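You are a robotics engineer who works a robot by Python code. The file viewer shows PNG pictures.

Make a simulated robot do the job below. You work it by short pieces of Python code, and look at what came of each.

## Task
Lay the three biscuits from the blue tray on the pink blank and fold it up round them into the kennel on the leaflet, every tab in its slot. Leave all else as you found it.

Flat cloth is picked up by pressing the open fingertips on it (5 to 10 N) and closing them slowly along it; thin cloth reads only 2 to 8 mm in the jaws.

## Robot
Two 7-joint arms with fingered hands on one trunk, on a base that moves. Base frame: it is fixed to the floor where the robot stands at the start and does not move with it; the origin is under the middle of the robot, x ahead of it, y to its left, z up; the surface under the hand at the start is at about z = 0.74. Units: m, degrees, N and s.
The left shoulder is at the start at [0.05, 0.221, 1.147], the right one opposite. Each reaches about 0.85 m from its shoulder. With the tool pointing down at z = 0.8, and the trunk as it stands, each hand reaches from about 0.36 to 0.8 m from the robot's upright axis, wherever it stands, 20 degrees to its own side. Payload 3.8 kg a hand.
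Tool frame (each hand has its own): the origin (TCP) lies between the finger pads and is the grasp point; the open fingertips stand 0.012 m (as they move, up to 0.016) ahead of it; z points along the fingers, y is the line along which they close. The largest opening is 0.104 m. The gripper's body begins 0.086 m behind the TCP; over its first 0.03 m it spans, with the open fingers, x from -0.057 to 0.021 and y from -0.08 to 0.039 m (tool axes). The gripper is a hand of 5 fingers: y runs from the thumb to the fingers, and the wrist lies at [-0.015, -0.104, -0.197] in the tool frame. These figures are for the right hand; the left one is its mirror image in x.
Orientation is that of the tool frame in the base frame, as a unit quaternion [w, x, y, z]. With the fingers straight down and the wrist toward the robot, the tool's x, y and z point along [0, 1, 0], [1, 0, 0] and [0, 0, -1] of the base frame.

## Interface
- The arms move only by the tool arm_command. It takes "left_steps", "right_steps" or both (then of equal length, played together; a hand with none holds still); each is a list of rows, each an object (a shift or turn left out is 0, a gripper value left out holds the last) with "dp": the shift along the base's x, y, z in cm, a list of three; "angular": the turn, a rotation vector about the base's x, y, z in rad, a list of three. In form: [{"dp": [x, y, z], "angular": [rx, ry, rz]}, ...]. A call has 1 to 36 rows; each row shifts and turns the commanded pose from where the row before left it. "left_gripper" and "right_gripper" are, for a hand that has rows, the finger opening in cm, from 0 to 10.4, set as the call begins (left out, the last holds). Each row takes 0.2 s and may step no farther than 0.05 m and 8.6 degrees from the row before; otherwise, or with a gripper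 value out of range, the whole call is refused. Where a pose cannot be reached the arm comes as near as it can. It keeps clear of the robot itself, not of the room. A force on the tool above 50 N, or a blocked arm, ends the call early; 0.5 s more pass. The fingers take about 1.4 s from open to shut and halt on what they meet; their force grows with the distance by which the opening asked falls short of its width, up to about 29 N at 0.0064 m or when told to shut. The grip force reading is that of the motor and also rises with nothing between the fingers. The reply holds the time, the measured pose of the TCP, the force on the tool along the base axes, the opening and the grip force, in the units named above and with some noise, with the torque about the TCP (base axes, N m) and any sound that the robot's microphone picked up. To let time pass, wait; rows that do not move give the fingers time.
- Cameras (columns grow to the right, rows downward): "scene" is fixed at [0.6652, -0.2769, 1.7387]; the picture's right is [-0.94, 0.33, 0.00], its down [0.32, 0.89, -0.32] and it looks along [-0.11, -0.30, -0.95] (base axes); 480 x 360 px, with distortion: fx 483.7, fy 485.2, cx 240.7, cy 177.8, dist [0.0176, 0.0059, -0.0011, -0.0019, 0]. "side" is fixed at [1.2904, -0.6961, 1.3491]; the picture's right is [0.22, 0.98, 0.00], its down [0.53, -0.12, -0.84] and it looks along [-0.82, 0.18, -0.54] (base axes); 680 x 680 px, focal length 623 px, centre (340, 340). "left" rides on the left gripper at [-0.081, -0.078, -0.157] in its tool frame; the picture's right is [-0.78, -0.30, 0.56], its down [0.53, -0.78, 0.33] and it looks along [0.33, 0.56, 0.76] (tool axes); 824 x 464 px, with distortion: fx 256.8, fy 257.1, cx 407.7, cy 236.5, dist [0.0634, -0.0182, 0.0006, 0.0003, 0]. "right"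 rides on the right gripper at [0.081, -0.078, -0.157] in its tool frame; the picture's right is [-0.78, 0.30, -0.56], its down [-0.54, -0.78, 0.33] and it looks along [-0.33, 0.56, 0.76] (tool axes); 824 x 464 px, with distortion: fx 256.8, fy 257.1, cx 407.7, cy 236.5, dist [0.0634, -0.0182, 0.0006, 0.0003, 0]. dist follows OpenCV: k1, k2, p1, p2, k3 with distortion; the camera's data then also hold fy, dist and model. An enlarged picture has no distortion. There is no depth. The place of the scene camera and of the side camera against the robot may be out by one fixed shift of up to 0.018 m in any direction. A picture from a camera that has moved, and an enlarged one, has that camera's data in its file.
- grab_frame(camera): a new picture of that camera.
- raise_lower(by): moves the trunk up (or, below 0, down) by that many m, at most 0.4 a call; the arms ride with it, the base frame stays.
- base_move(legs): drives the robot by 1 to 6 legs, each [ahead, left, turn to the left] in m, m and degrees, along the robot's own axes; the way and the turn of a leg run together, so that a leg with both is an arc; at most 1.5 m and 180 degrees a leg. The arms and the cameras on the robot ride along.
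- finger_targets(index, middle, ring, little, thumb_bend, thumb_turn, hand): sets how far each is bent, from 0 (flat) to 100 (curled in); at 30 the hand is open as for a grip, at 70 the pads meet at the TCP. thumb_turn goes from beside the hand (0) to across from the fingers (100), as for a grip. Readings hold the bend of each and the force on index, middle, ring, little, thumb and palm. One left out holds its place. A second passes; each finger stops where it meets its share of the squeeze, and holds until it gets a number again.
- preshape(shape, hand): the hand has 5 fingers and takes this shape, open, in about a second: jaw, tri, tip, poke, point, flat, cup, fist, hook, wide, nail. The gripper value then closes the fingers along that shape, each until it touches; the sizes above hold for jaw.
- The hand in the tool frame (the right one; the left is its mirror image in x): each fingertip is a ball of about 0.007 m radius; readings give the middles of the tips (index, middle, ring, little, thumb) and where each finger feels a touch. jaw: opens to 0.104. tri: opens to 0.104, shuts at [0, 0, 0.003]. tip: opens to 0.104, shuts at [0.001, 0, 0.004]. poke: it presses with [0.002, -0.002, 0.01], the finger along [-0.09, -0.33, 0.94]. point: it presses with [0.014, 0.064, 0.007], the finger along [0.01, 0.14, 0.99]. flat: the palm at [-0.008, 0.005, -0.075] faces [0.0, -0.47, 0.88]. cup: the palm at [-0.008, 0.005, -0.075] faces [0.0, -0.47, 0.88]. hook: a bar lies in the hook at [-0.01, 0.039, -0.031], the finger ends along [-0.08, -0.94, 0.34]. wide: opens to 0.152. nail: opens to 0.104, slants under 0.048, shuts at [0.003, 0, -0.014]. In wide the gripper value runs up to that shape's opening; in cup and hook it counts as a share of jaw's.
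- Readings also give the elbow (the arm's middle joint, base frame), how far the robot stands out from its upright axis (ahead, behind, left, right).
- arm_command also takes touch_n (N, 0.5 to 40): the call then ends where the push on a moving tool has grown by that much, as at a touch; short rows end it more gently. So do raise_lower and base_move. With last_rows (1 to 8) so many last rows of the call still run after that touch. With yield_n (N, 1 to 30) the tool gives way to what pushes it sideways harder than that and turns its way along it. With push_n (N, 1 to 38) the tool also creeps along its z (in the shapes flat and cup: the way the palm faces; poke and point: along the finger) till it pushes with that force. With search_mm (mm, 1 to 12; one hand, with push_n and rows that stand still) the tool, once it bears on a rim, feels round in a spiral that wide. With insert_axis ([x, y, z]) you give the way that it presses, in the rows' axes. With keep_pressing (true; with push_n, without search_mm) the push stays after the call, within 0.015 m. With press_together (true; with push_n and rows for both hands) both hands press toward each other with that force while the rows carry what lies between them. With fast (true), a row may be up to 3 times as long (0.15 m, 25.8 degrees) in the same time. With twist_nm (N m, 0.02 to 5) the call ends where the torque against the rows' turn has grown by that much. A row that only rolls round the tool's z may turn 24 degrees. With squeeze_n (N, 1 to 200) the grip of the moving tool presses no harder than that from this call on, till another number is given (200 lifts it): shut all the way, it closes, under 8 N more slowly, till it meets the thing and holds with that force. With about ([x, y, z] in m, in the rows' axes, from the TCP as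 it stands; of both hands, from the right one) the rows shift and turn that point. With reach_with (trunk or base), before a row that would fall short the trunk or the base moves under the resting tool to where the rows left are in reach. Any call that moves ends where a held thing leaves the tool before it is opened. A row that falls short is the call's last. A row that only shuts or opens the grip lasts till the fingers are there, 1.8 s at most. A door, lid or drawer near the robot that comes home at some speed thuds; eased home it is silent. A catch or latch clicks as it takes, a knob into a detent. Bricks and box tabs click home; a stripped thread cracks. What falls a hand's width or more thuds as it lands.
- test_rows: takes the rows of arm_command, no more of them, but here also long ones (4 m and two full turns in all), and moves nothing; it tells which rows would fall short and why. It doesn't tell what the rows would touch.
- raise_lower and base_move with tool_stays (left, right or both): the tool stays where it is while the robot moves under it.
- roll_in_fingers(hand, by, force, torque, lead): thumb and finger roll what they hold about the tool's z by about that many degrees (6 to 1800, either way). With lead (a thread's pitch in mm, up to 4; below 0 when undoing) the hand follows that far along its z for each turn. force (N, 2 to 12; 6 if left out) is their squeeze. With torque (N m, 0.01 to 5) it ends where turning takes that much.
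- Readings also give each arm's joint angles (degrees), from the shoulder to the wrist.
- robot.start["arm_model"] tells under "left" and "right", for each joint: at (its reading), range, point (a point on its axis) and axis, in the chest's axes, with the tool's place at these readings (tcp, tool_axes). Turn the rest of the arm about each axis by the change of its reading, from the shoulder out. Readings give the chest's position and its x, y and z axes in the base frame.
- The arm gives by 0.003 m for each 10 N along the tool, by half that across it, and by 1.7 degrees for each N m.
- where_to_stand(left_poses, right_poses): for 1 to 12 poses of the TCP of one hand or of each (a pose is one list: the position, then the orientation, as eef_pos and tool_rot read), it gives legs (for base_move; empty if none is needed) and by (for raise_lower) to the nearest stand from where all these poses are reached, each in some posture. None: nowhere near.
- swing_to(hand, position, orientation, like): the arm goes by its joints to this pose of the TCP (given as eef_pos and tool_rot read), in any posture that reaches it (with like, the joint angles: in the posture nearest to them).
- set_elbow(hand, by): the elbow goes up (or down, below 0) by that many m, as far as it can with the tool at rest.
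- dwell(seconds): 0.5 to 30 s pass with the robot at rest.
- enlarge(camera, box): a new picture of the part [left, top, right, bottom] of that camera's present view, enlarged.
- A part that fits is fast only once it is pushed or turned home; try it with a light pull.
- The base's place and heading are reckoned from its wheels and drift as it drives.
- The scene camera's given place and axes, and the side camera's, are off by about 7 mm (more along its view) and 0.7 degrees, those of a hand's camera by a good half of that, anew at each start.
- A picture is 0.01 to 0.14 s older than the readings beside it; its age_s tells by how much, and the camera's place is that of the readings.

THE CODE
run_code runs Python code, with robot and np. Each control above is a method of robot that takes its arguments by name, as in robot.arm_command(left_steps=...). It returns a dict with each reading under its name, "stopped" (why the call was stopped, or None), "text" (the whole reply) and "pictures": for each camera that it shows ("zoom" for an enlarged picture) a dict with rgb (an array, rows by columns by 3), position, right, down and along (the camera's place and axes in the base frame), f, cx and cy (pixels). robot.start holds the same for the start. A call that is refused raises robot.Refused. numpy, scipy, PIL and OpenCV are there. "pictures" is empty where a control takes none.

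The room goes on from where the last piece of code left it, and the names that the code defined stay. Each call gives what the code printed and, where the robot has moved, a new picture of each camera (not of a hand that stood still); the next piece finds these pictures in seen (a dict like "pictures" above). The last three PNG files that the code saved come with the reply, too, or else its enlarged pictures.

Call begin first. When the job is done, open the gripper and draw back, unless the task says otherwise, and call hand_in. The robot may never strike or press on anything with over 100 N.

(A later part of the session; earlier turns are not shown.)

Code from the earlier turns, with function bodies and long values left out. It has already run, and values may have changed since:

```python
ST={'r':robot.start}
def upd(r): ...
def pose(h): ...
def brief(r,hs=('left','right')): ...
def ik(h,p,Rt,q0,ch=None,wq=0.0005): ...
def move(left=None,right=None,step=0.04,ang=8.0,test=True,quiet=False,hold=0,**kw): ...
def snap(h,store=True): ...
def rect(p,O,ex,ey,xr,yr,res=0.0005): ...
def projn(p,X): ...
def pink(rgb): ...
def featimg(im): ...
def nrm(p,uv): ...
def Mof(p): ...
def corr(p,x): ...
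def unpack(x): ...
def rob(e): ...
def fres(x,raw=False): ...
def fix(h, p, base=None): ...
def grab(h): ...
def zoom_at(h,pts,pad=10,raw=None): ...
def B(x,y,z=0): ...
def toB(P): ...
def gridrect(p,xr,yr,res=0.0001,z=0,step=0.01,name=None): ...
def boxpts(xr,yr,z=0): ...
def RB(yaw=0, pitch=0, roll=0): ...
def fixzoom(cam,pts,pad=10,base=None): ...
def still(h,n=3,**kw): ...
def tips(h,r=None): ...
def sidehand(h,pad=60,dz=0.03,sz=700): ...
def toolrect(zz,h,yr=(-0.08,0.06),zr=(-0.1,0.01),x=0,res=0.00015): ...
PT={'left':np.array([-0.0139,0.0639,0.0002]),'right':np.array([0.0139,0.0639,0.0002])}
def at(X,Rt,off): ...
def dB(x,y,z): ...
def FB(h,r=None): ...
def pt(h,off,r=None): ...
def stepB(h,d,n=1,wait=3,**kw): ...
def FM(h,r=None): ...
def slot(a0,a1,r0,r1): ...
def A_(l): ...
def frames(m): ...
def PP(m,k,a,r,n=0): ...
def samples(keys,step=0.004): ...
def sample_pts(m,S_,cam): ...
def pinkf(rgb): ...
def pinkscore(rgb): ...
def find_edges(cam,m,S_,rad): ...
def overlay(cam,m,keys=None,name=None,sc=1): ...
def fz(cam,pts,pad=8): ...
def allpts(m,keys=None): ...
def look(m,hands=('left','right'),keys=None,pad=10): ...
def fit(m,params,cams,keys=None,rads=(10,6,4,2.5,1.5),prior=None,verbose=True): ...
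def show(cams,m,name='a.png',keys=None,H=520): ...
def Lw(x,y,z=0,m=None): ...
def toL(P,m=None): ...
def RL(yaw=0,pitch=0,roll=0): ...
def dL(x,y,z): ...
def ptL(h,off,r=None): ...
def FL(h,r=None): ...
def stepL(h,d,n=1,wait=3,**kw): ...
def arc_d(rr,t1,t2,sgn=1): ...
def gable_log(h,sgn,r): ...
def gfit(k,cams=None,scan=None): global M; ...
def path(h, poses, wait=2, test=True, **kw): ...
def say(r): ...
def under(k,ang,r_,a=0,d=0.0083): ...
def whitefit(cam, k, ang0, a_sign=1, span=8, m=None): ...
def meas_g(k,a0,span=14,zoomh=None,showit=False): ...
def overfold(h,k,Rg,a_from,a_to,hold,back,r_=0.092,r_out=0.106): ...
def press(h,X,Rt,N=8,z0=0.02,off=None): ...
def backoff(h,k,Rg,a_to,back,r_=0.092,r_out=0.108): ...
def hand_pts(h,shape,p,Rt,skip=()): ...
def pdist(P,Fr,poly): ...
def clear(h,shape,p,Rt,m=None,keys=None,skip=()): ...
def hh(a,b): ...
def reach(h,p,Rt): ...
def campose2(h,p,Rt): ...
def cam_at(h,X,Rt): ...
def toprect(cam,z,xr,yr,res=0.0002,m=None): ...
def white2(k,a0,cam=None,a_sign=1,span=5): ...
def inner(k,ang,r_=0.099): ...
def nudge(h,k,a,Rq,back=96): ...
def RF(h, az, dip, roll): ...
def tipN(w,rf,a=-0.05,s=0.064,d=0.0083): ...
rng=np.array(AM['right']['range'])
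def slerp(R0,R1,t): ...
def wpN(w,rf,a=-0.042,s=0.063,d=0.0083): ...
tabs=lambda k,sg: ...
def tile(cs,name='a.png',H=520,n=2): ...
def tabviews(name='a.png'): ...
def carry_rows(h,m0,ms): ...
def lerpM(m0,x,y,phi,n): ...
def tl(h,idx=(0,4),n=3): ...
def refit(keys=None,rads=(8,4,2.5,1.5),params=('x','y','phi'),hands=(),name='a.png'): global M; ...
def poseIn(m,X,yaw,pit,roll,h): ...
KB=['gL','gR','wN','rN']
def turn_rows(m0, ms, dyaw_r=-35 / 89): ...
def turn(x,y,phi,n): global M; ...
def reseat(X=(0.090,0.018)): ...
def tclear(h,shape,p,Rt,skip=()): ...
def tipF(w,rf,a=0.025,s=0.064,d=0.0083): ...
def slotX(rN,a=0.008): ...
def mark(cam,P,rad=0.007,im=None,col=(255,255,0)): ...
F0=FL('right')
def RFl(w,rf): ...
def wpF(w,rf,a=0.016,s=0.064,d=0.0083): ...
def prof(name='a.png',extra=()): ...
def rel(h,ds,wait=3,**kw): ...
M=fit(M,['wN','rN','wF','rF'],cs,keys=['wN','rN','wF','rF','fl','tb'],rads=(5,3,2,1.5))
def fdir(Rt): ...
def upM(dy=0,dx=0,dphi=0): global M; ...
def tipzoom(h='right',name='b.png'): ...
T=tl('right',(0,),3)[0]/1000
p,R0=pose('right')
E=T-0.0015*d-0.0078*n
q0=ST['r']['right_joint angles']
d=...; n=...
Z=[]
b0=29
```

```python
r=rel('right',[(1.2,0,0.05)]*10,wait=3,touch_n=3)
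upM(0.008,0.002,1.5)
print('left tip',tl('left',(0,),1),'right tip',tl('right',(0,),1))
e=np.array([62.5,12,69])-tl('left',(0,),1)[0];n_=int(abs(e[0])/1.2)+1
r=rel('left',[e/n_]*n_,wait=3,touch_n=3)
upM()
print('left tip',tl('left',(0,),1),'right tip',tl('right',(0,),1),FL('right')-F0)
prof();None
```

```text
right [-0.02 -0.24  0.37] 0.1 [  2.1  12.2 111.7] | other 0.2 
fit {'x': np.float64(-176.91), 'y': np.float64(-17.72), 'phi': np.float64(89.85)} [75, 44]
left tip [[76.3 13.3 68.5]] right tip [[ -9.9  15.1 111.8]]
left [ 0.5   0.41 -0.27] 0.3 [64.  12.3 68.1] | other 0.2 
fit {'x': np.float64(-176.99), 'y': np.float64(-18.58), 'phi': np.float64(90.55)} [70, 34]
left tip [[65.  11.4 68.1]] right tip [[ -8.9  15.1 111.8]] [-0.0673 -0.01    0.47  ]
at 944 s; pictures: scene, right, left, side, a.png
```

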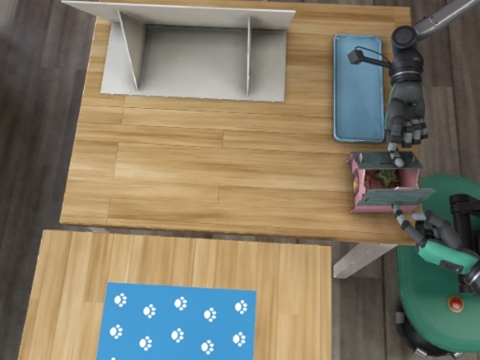

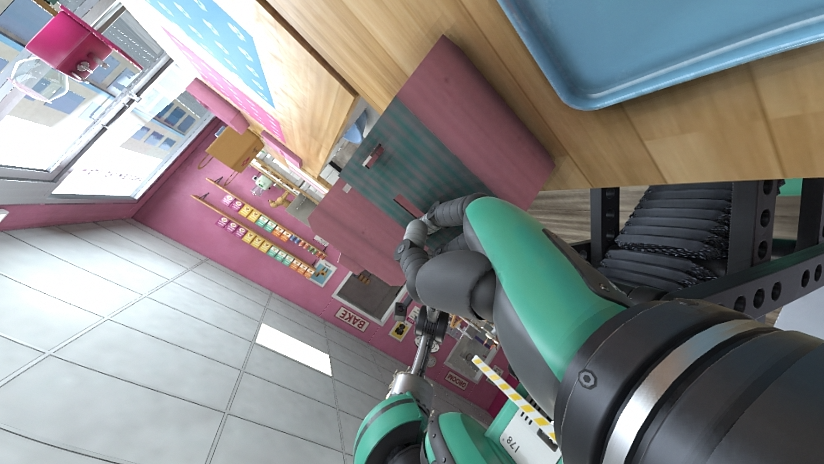

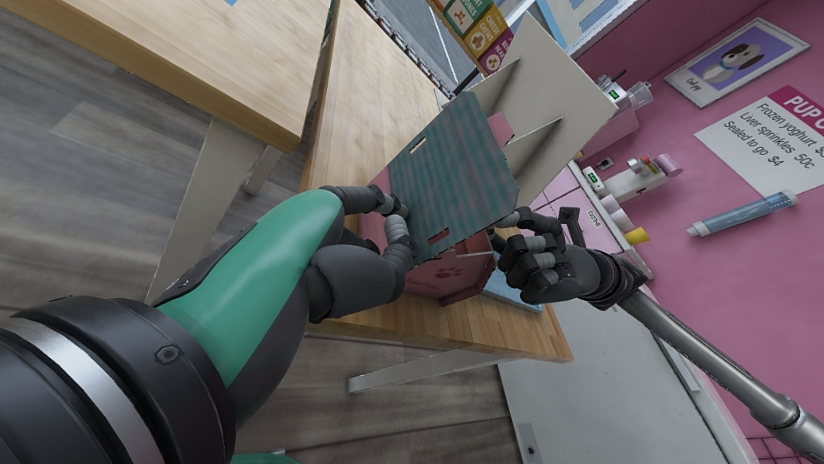

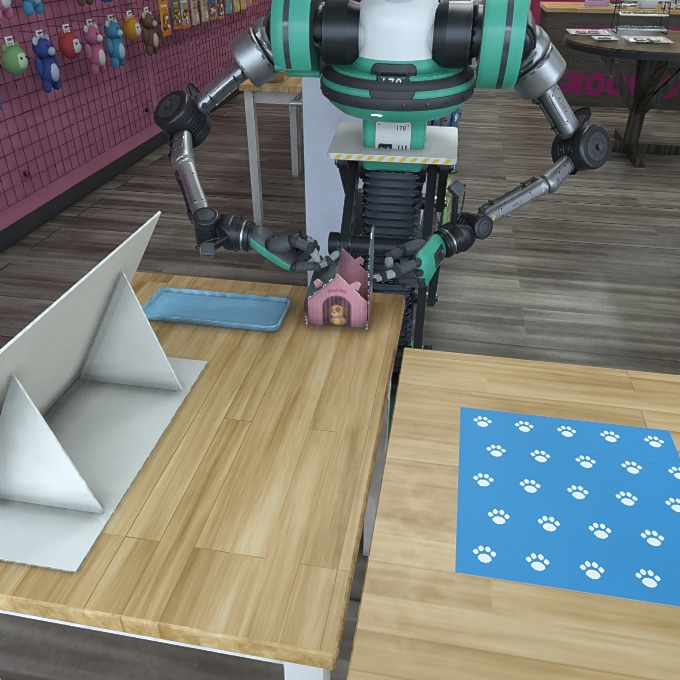

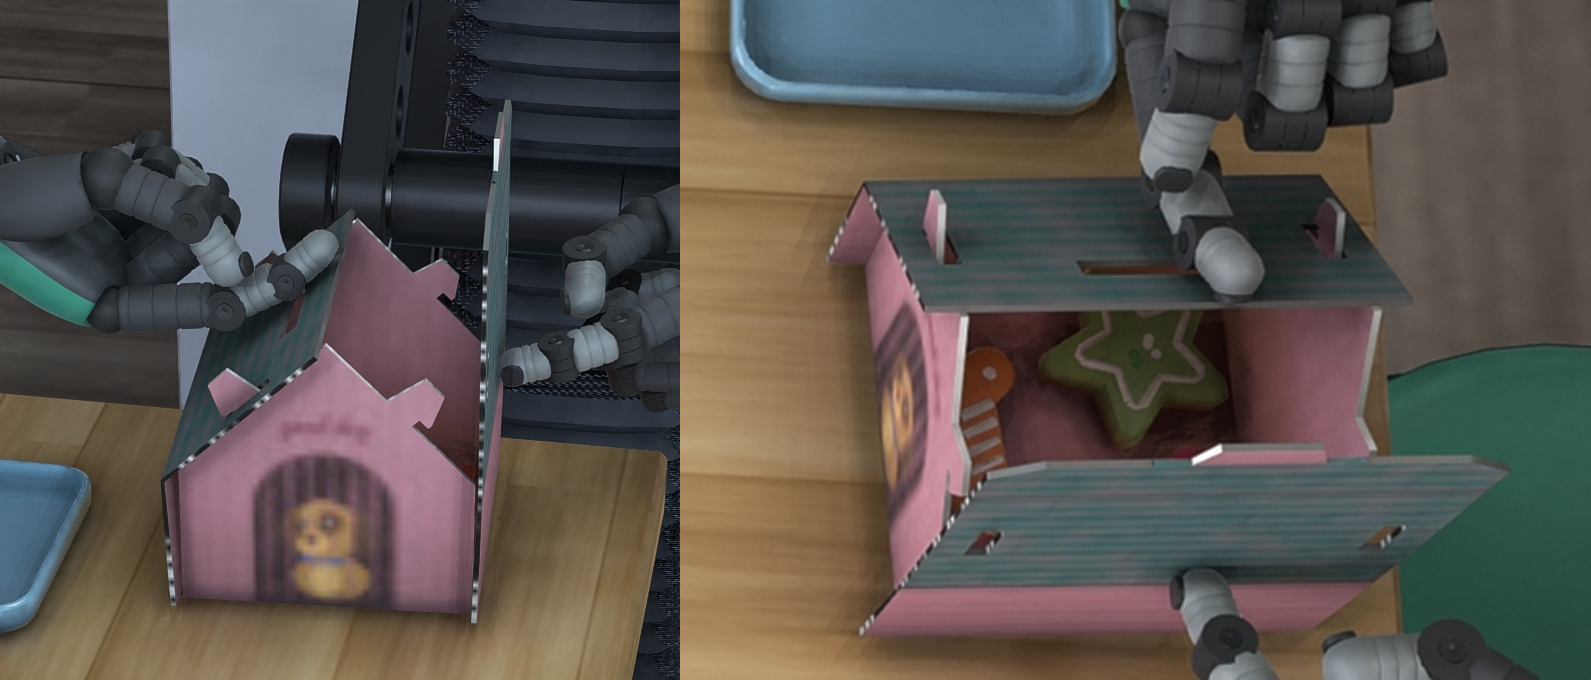

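```python
r=rel('left',[(-1,0,0)]*3,wait=3,touch_n=3)
for i in range(7):
    r=rel('right',[(0.9,0,-0.4)],wait=3)
    if r['right_finger forces'][0]>5 or np.linalg.norm(FL('right')-F0)>5: break
prof();None
```

```text
left [ 0.62  0.19 -0.42] 0.4 [61.1  9.  68.1] | other 1.0 
right [-0.19 -0.1   0.96] 2.3 [ -7.1  15.5 113. ] | other 0.3 
right [-2.51  0.47  4.75] 4.8 [ -7.6  15.5 113.1] | other 0.8
at 948 s; pictures: scene, left, side, a.png
```

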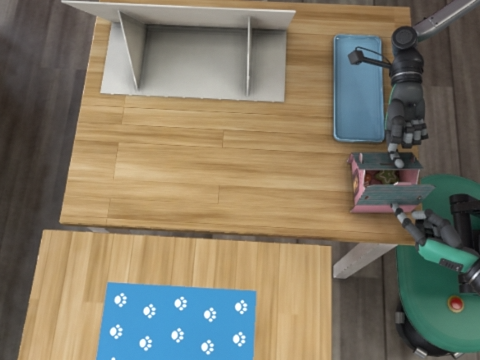

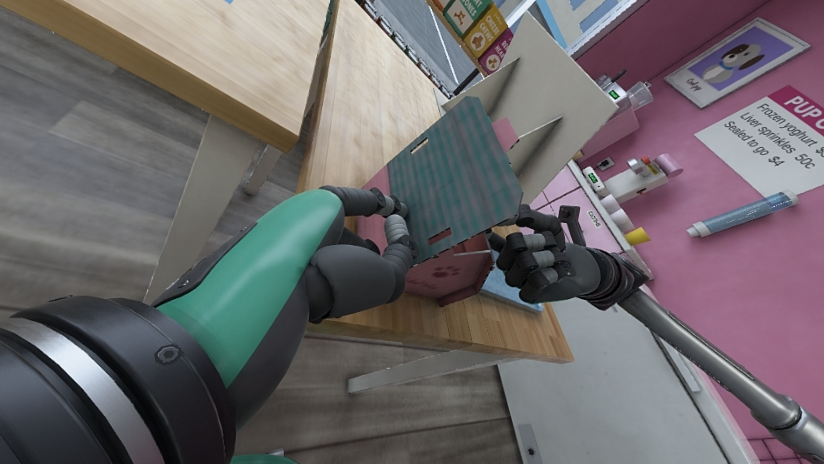

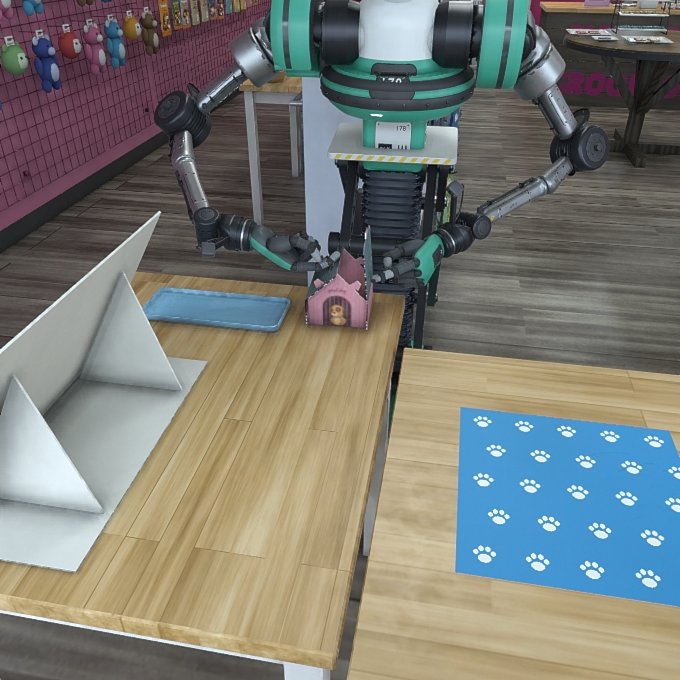

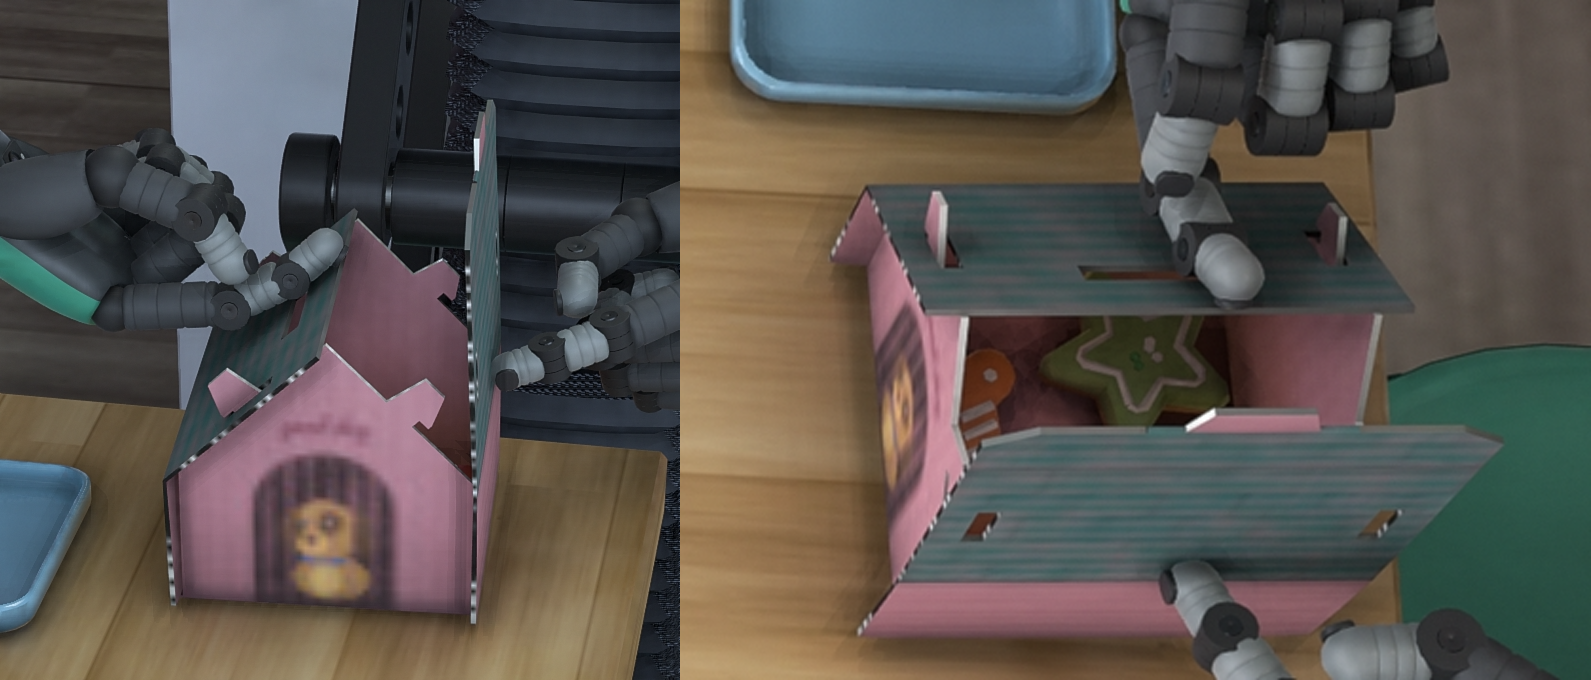

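```python
def hookview(k='gR',sg=-1,h='right',pad=14):
    cr,raw=grab(h);return zoom_at(h,PP(M,k,np.array([0.02,0.055])*sg,np.array([0.095,0.055])),pad,raw)
Z=[hookview(),fz('side',[Lw(-0.04,-0.05,0.07)],22)]
r=rel('right',[(0.6,0,0.7)]*2,wait=3)
r=rel('right',[(0.7,0,0.6)]*2,wait=3)
r=rel('right',[(0.7,0,0.4)]*2,wait=3)
Z+=[hookview(),fz('side',[Lw(-0.04,-0.05,0.07)],22)]
tile(Z,name='b.png');prof();None
```

```text
right [-1.49  0.06  2.6 ] 3.0 [ -7.2  17.1 111.3] | other 1.7 
right [-1.03 -0.22  1.05] 0.7 [ -4.8  13.2 115.4] | other 0.3 
right [-1.78  0.55  2.89] 3.1 [ -4.3  17.9 114. ] | other 1.6
at 953 s; pictures: scene, right, left, side, b.png, a.png
```

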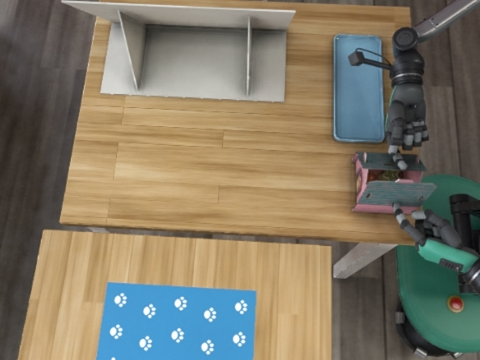

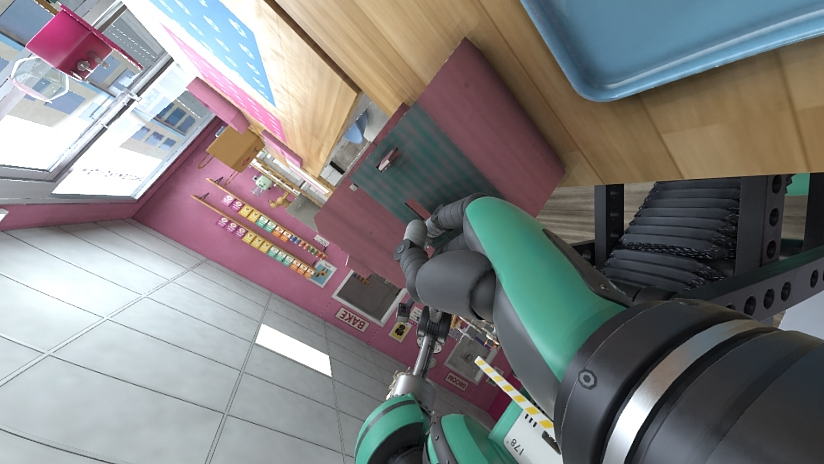

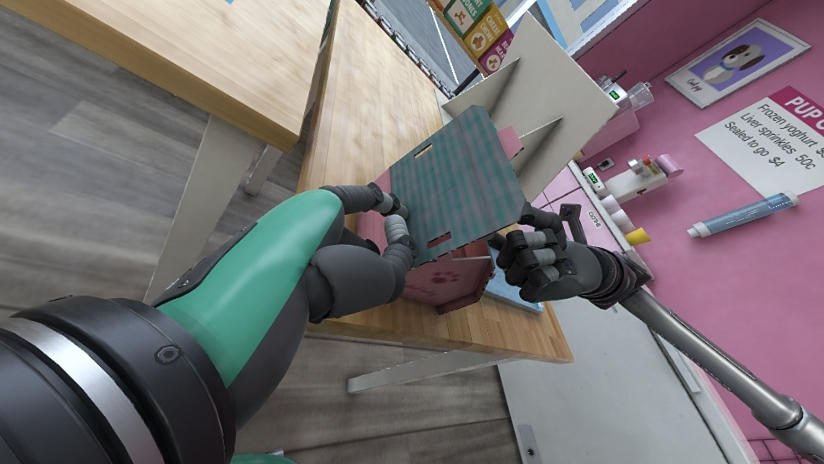

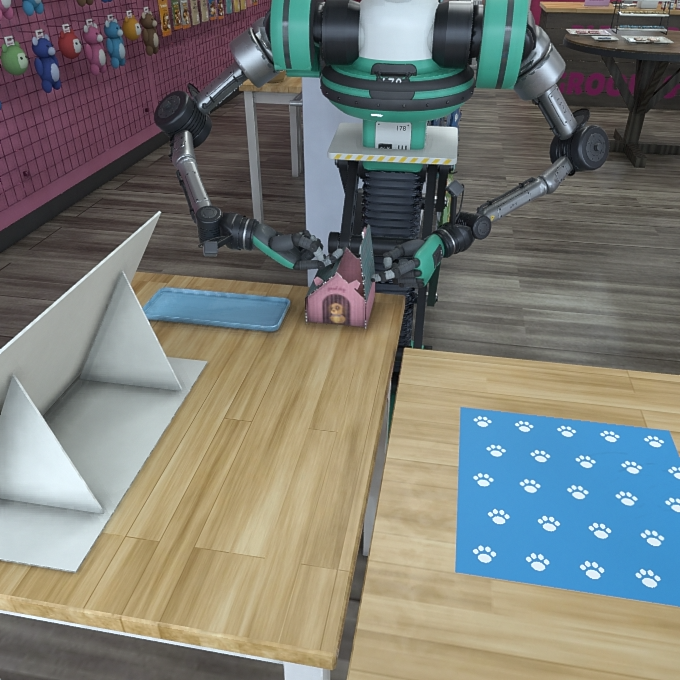

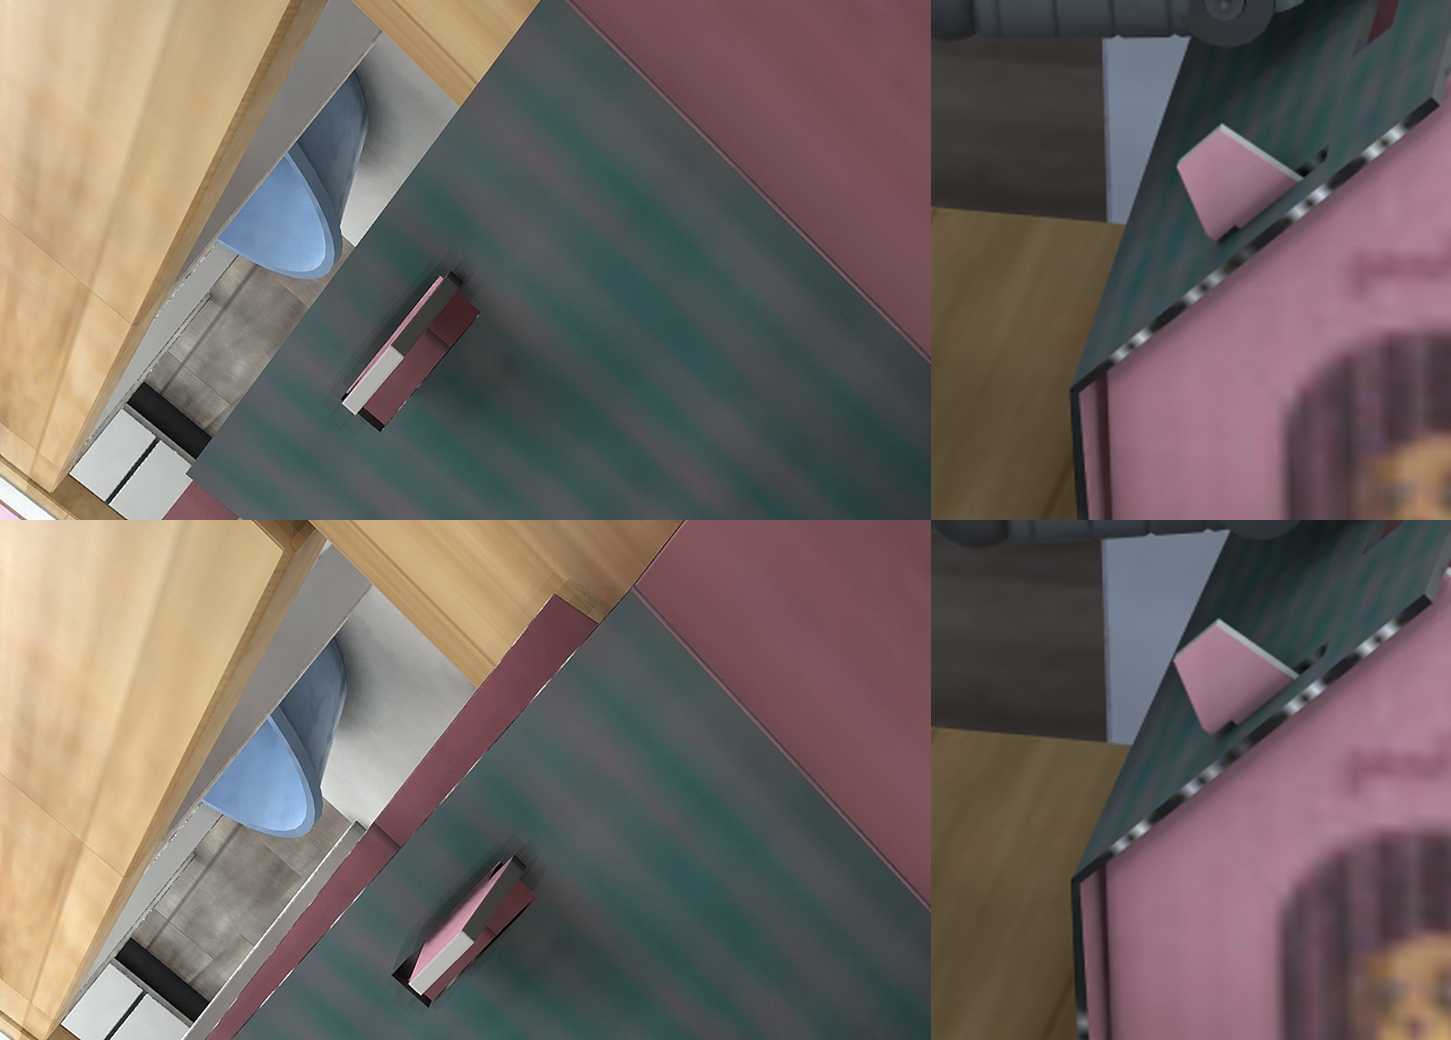

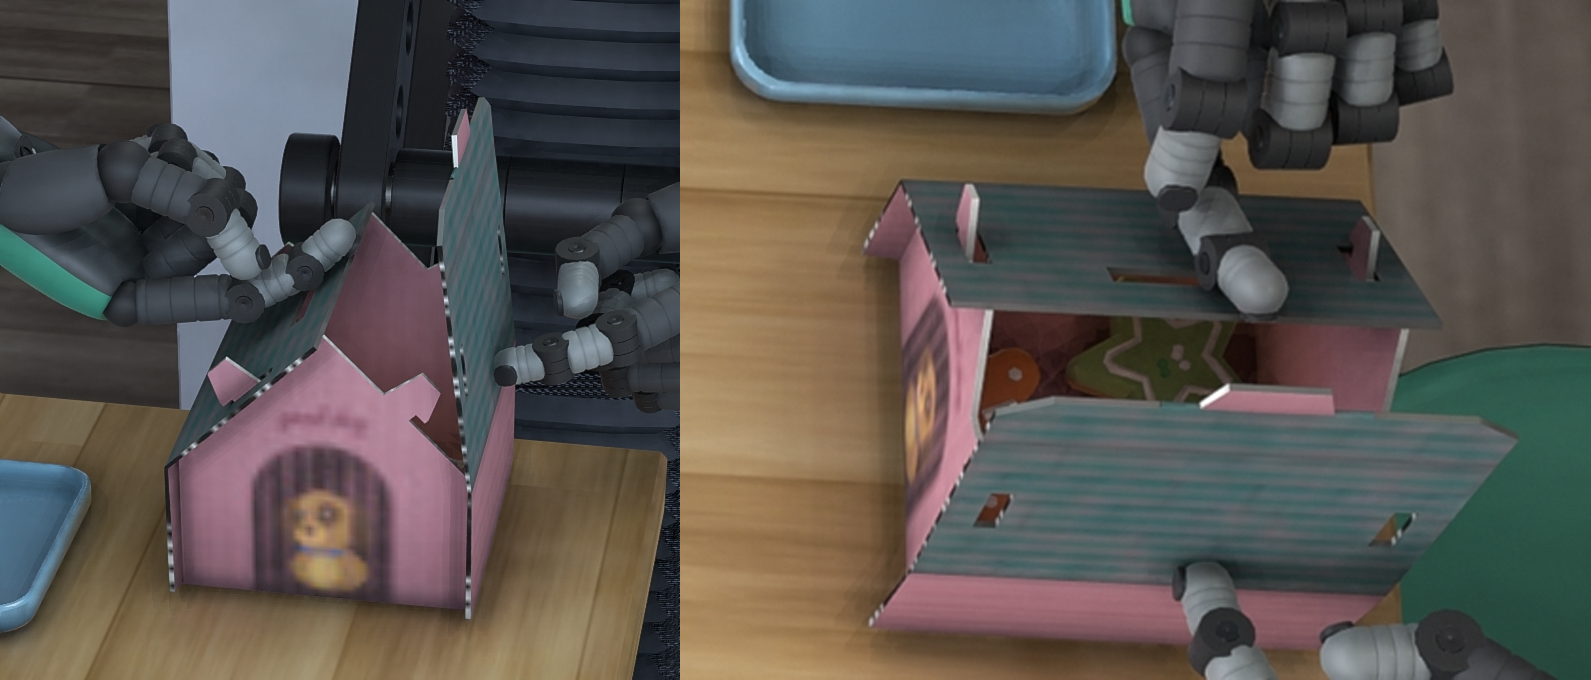

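```python
upM(0,-0.005,-5)
r=rel('left',[(1,0,0)]*3,wait=2)
Z=[]
for i in range(3):
    r=rel('right',[(-0.7,0,0.7)]*3,wait=3)
    Z.append(fz('side',[Lw(-0.03,-0.02,0.09)],35))
upM()
Z.append(hookview())
tile(Z,name='b.png');prof();None
```

```text
fit {'x': np.float64(-182.9), 'y': np.float64(-15.28), 'phi': np.float64(84.19)} [53, 31]
left [1.01 0.61 0.27] 0.2 [59.2 12.9 69. ] | other 0.2 
right [0.39 0.09 0.15] 0.2 [-10.2   5.8 116.3] | other 0.2 
right [ 0.56 -0.24 -0.21] 0.0 [-11.9   7.6 116.9] | other 0.2 
right [-0.14 -0.24  0.05] 0.1 [-13.1   8.3 119.9] | other 0.3 
fit {'x': np.float64(-182.59), 'y': np.float64(-19.11), 'phi': np.float64(85.06)} [24, 43]
at 958 s; pictures: scene, right, left, side, b.png, a.png
```

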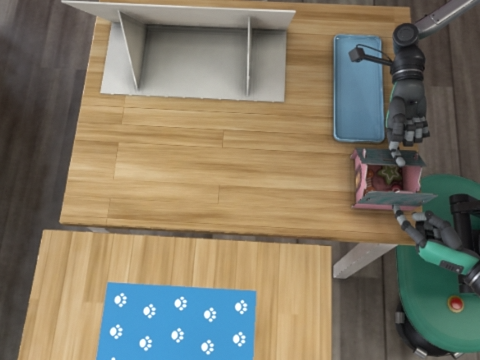

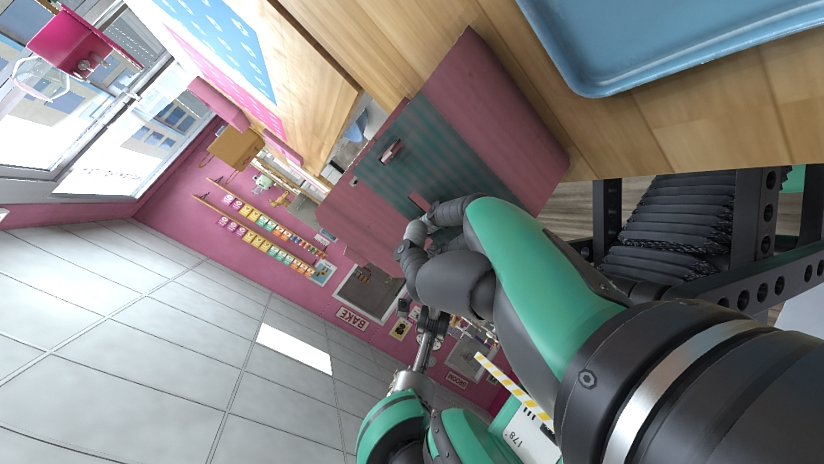

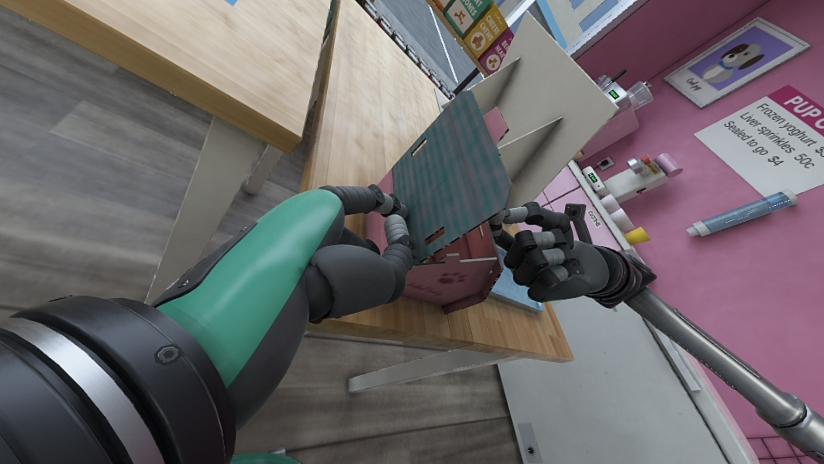

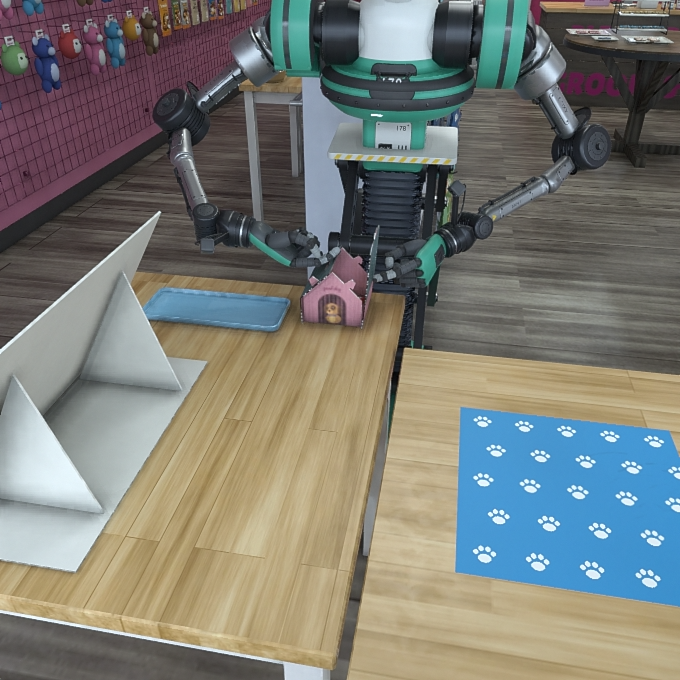

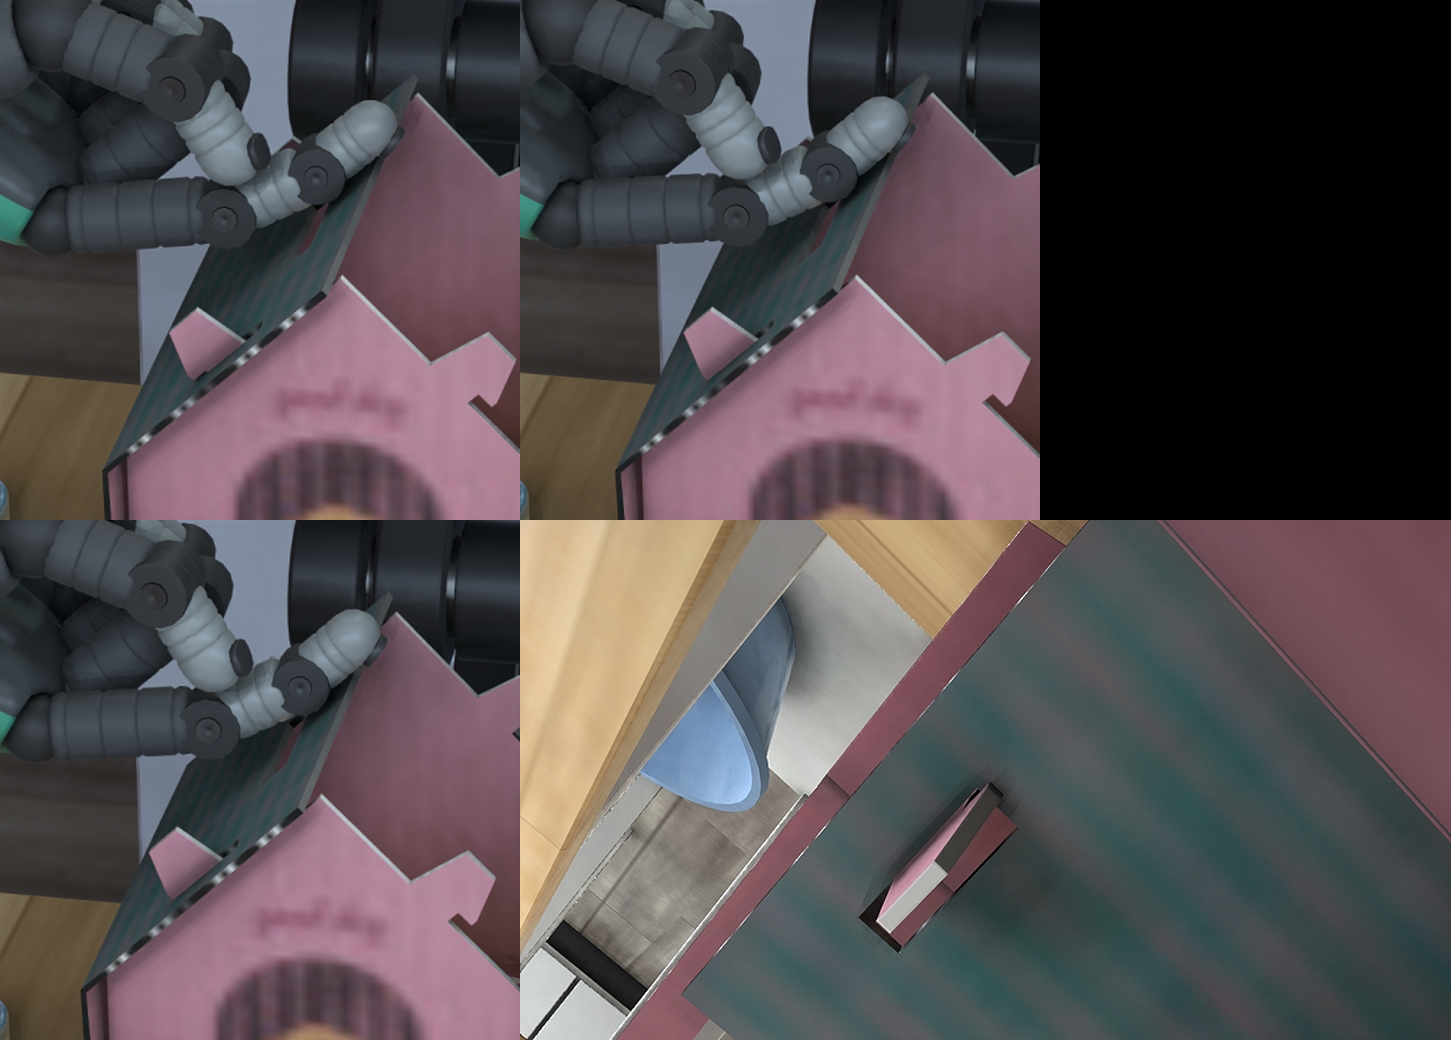

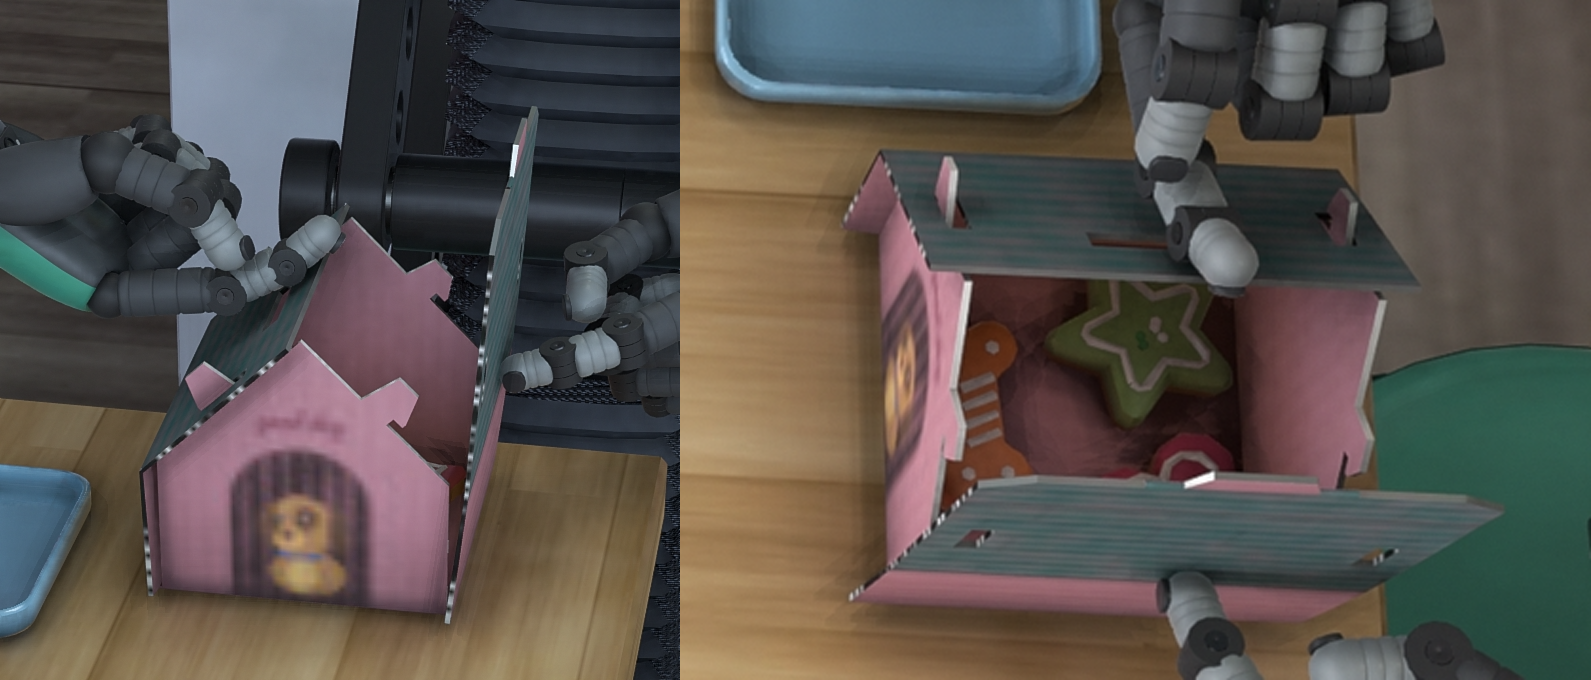

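```python
r=rel('left',[(2,0,0)]*10,wait=1)
r=rel('right',[(-1.5,0,1.5)]*6+[(-4,0,2)]*10,wait=1)
Z=[fz('side',[Lw(-0.03,-0.02,0.09)],35)]
r=upd(robot.preshape(shape='point',hand='right'))
upM();M.update(wN=86.5,rN=47,wF=66,rF=0)
Rk=RL(-8,42)
p,R0=pose('right');print(toL(tips('right')[0]))
W=[at(Lw(-0.075,0.008,0.145),slerp(R0,RF('right',0,10,0),t),PT['right']) for t in (0.33,0.66,1.0)]+[at(Lw(-0.075,0.008,0.14),slerp(RF('right',0,10,0),Rk,t),PT['right']) for t in (0.33,0.66,1.0)]
Xb=PP(M,'rN',0.01,0.024,-0.008)
W+=[at(Xb+(Lw(-0.012,0,0.012)-Lw(0,0,0)),Rk,PT['right'])]
for w in W+[at(Xb,Rk,PT['right'])]: print({k:v[0] for k,v in clear('right','point',*w,keys=KB,skip=(19,)).items()},tclear('right','point',*w),reach('right',*w))
r=path('right',W,wait=3,_step=0.02);brief(r,('right',))
Z.append(fz('side',[Lw(-0.03,-0.02,0.09)],35));tile(Z,name='b.png')
```

```text
left [ 0.69  0.43 -0.49] 0.0 [82.4 10.9 70.2] | other 0.0 
right [ 0.11 -0.34  0.9 ] 0.0 [-57.9   9.9 149. ] | other 0.1 
fit {'x': np.float64(-182.82), 'y': np.float64(-24.89), 'phi': np.float64(86.33)} [81, 48]
[-0.0468  0.0026  0.132 ]
{'gL': 77.3, 'gR': 84.5, 'wN': 85.6, 'rN': 76.2, 'table': 109.8} {'table': 107.3, 't2': 269.5, 'tray': 103.9, 'leaf': 188.3} 0.394
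{'gL': 77.4, 'gR': 87.4, 'wN': 85.7, 'rN': 78.7, 'table': 98.6} {'table': 96.1, 't2': 269.5, 'tray': 92.1, 'leaf': 221.0} 0.359
{'gL': 68.5, 'gR': 90.2, 'wN': 71.5, 'rN': 71.5, 'table': 87.0} {'table': 84.5, 't2': 269.4, 'tray': 81.3, 'leaf': 228.4} 0.361
{'gL': 76.1, 'gR': 87.5, 'wN': 77.6, 'rN': 77.6, 'table': 79.6} {'table': 77.1, 't2': 266.8, 'tray': 65.1, 'leaf': 205.4} 0.419
{'gL': 78.6, 'gR': 88.2, 'wN': 87.4, 'rN': 78.9, 'table': 91.2} {'table': 88.7, 't2': 266.8, 'tray': 75.7, 'leaf': 173.6} 0.456
{'gL': 78.4, 'gR': 89.3, 'wN': 92.3, 'rN': 79.3, 'table': 113.7} {'table': 111.2, 't2': 266.8, 'tray': 98.3, 'leaf': 158.4} 0.47
{'gL': 42.5, 'gR': 62.3, 'wN': 38.6, 'rN': 32.7, 'table': 62.2} {'table': 59.7, 't2': 232.9, 'tray': 47.1, 'leaf': 161.9} 0.494
{'gL': 34.9, 'gR': 56.1, 'wN': 24.4, 'rN': 15.8, 'table': 50.2} {'table': 47.7, 't2': 219.1, 'tray': 35.1, 'leaf': 164.0} 0.499
t=974.5 stopped=None
 right: p=[0.2431, -0.5795, 0.7875] q=[0.093, 0.244, 0.901, 0.345] F=[0.5, 0.1, -0.4] w=0.0961 ff=[0.1, 0.0, 0.0, 0.0, 0.1, 0.0] J=[4.8, 31.0, -3.1, 86.4, 110.9, -79.0, -94.2]
  >> right joints allow a turn about the tool's z of: [70.0, -100.0]
at 975 s; pictures: scene, right, left, side, b.png
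```

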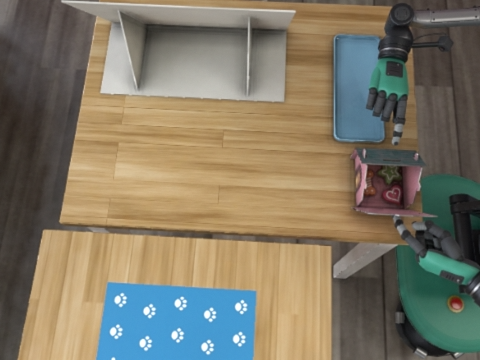

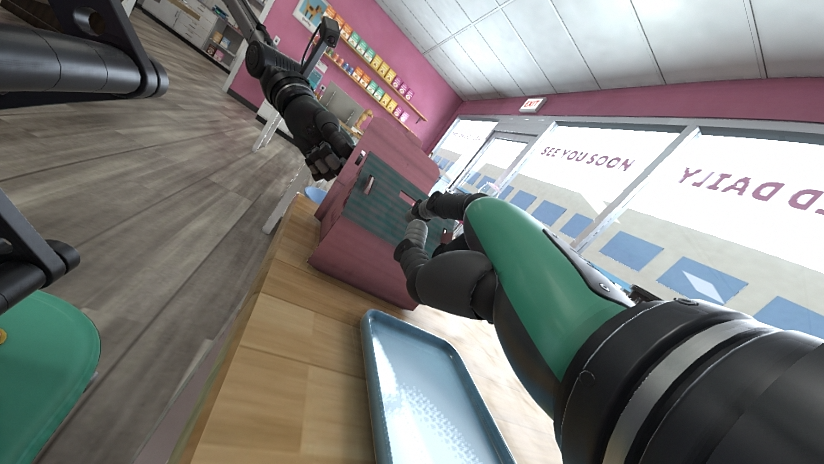

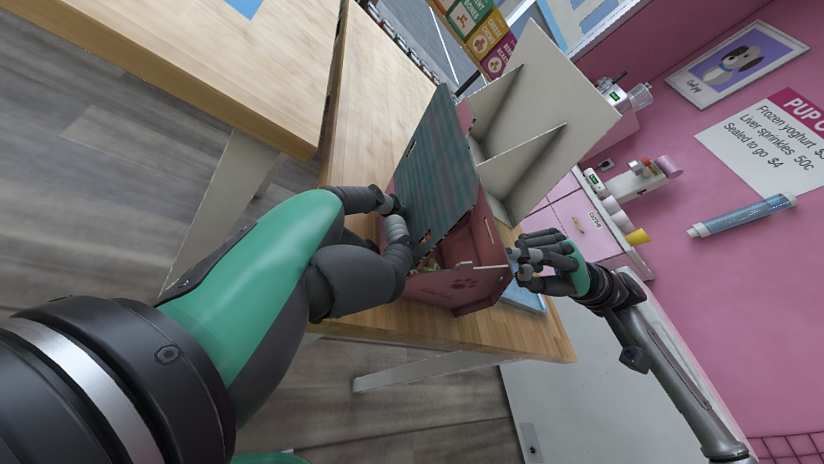

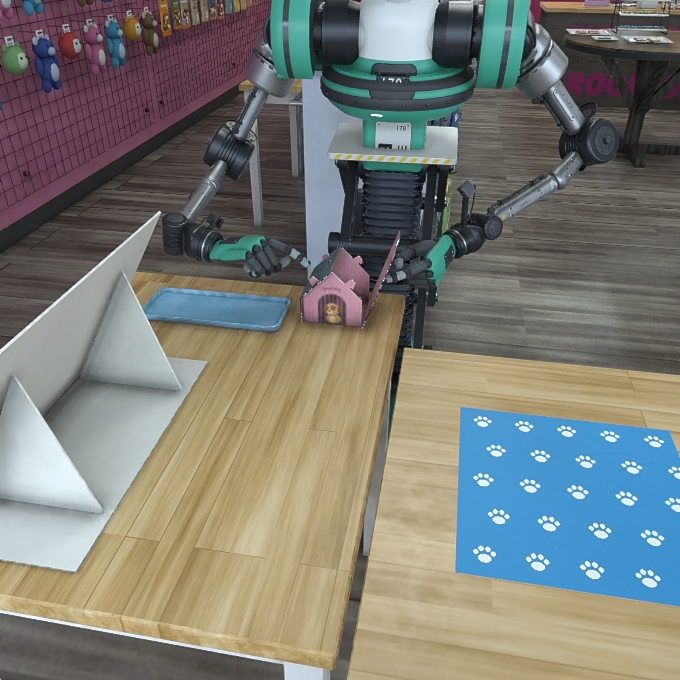

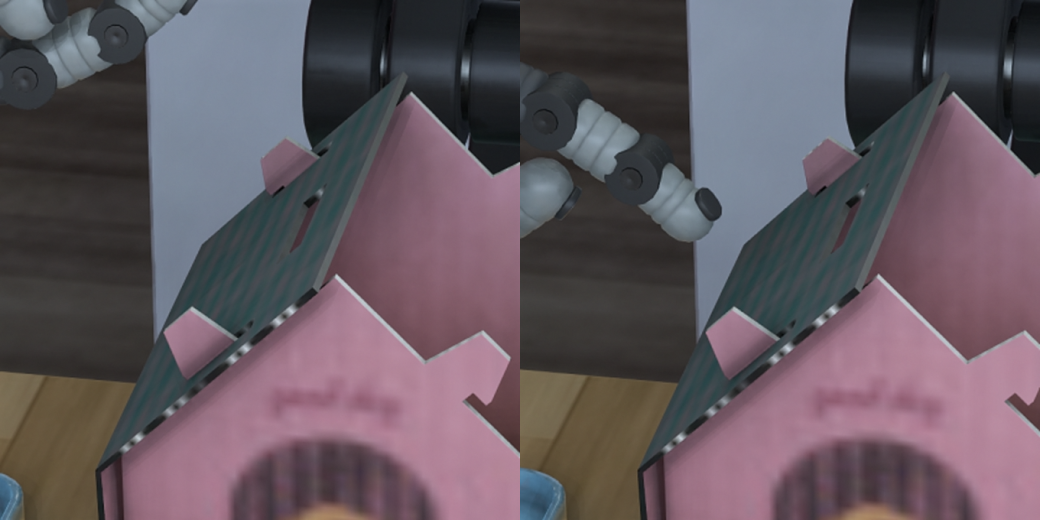

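```python
r=still('right',6);F0=FL('right');r=still('left',6);F0L=FL('left')
e=(toL(Xb)*1000-tl('right',(0,),2)[0]);print(e)
r=rel('right',[e/10]*10,wait=2)
r=rel('right',[(1.2,0,0)]*8,wait=2)
upM(0.008);print('left tip',tl('left',(0,),1),'right tip',tl('right',(0,),1))
e=np.array([62.0,10,69])-tl('left',(0,),1)[0];n_=int(abs(e[0])/1.2)+1
r=rel('left',[e/n_]*n_,wait=3,touch_n=2.5)
for i in range(7):
    r=rel('right',[(0.9,0,0)],wait=3)
    if r['right_finger forces'][0]>3.5: break
upM();prof();None
```

```text
[ 12.4598   0.5    -10.3868]
right [ 0.32 -0.43  0.18] 0.0 [-49.    9.8  78.7] | other 0.2 
right [ 0.29 -0.24  0.22] 0.5 [-39.   9.  79.] | other 0.1 
fit {'x': np.float64(-182.7), 'y': np.float64(-22.98), 'phi': np.float64(86.08)} [71, 46]
left tip [[86.5  9.6 70.2]] right tip [[-41.8   8.4  79.5]]
left [0.33 0.12 0.02] 0.4 [61.5 10.9 65.9] | other 0.2 
right [-0.25  0.16  0.43] 0.6 [-40.6   8.5  77.4] | other 0.5 
right [-0.84  0.13  1.05] 1.2 [-39.6   7.   78.7] | other 1.0 
right [-1.23 -0.11  0.72] 1.6 [-37.4   8.6  78.1] | other 1.3 
right [-1.34  0.25  0.87] 0.9 [-37.6   9.5  77.4] | other 1.1 
right [-2.01 -0.11  2.02] 2.2 [-37.7   8.9  77.9] | other 2.2 
right [-1.14  0.3   1.74] 1.8 [-36.8   9.   78.2] | other 1.1 
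right [-2.46 -0.06  2.65] 2.9 [-37.    9.2  80.4] | other 1.8 
fit {'x': np.float64(-181.98), 'y': np.float64(-20.97), 'phi': np.float64(86.66)} [54, 23]
at 998 s; pictures: scene, right, left, side, a.png
```

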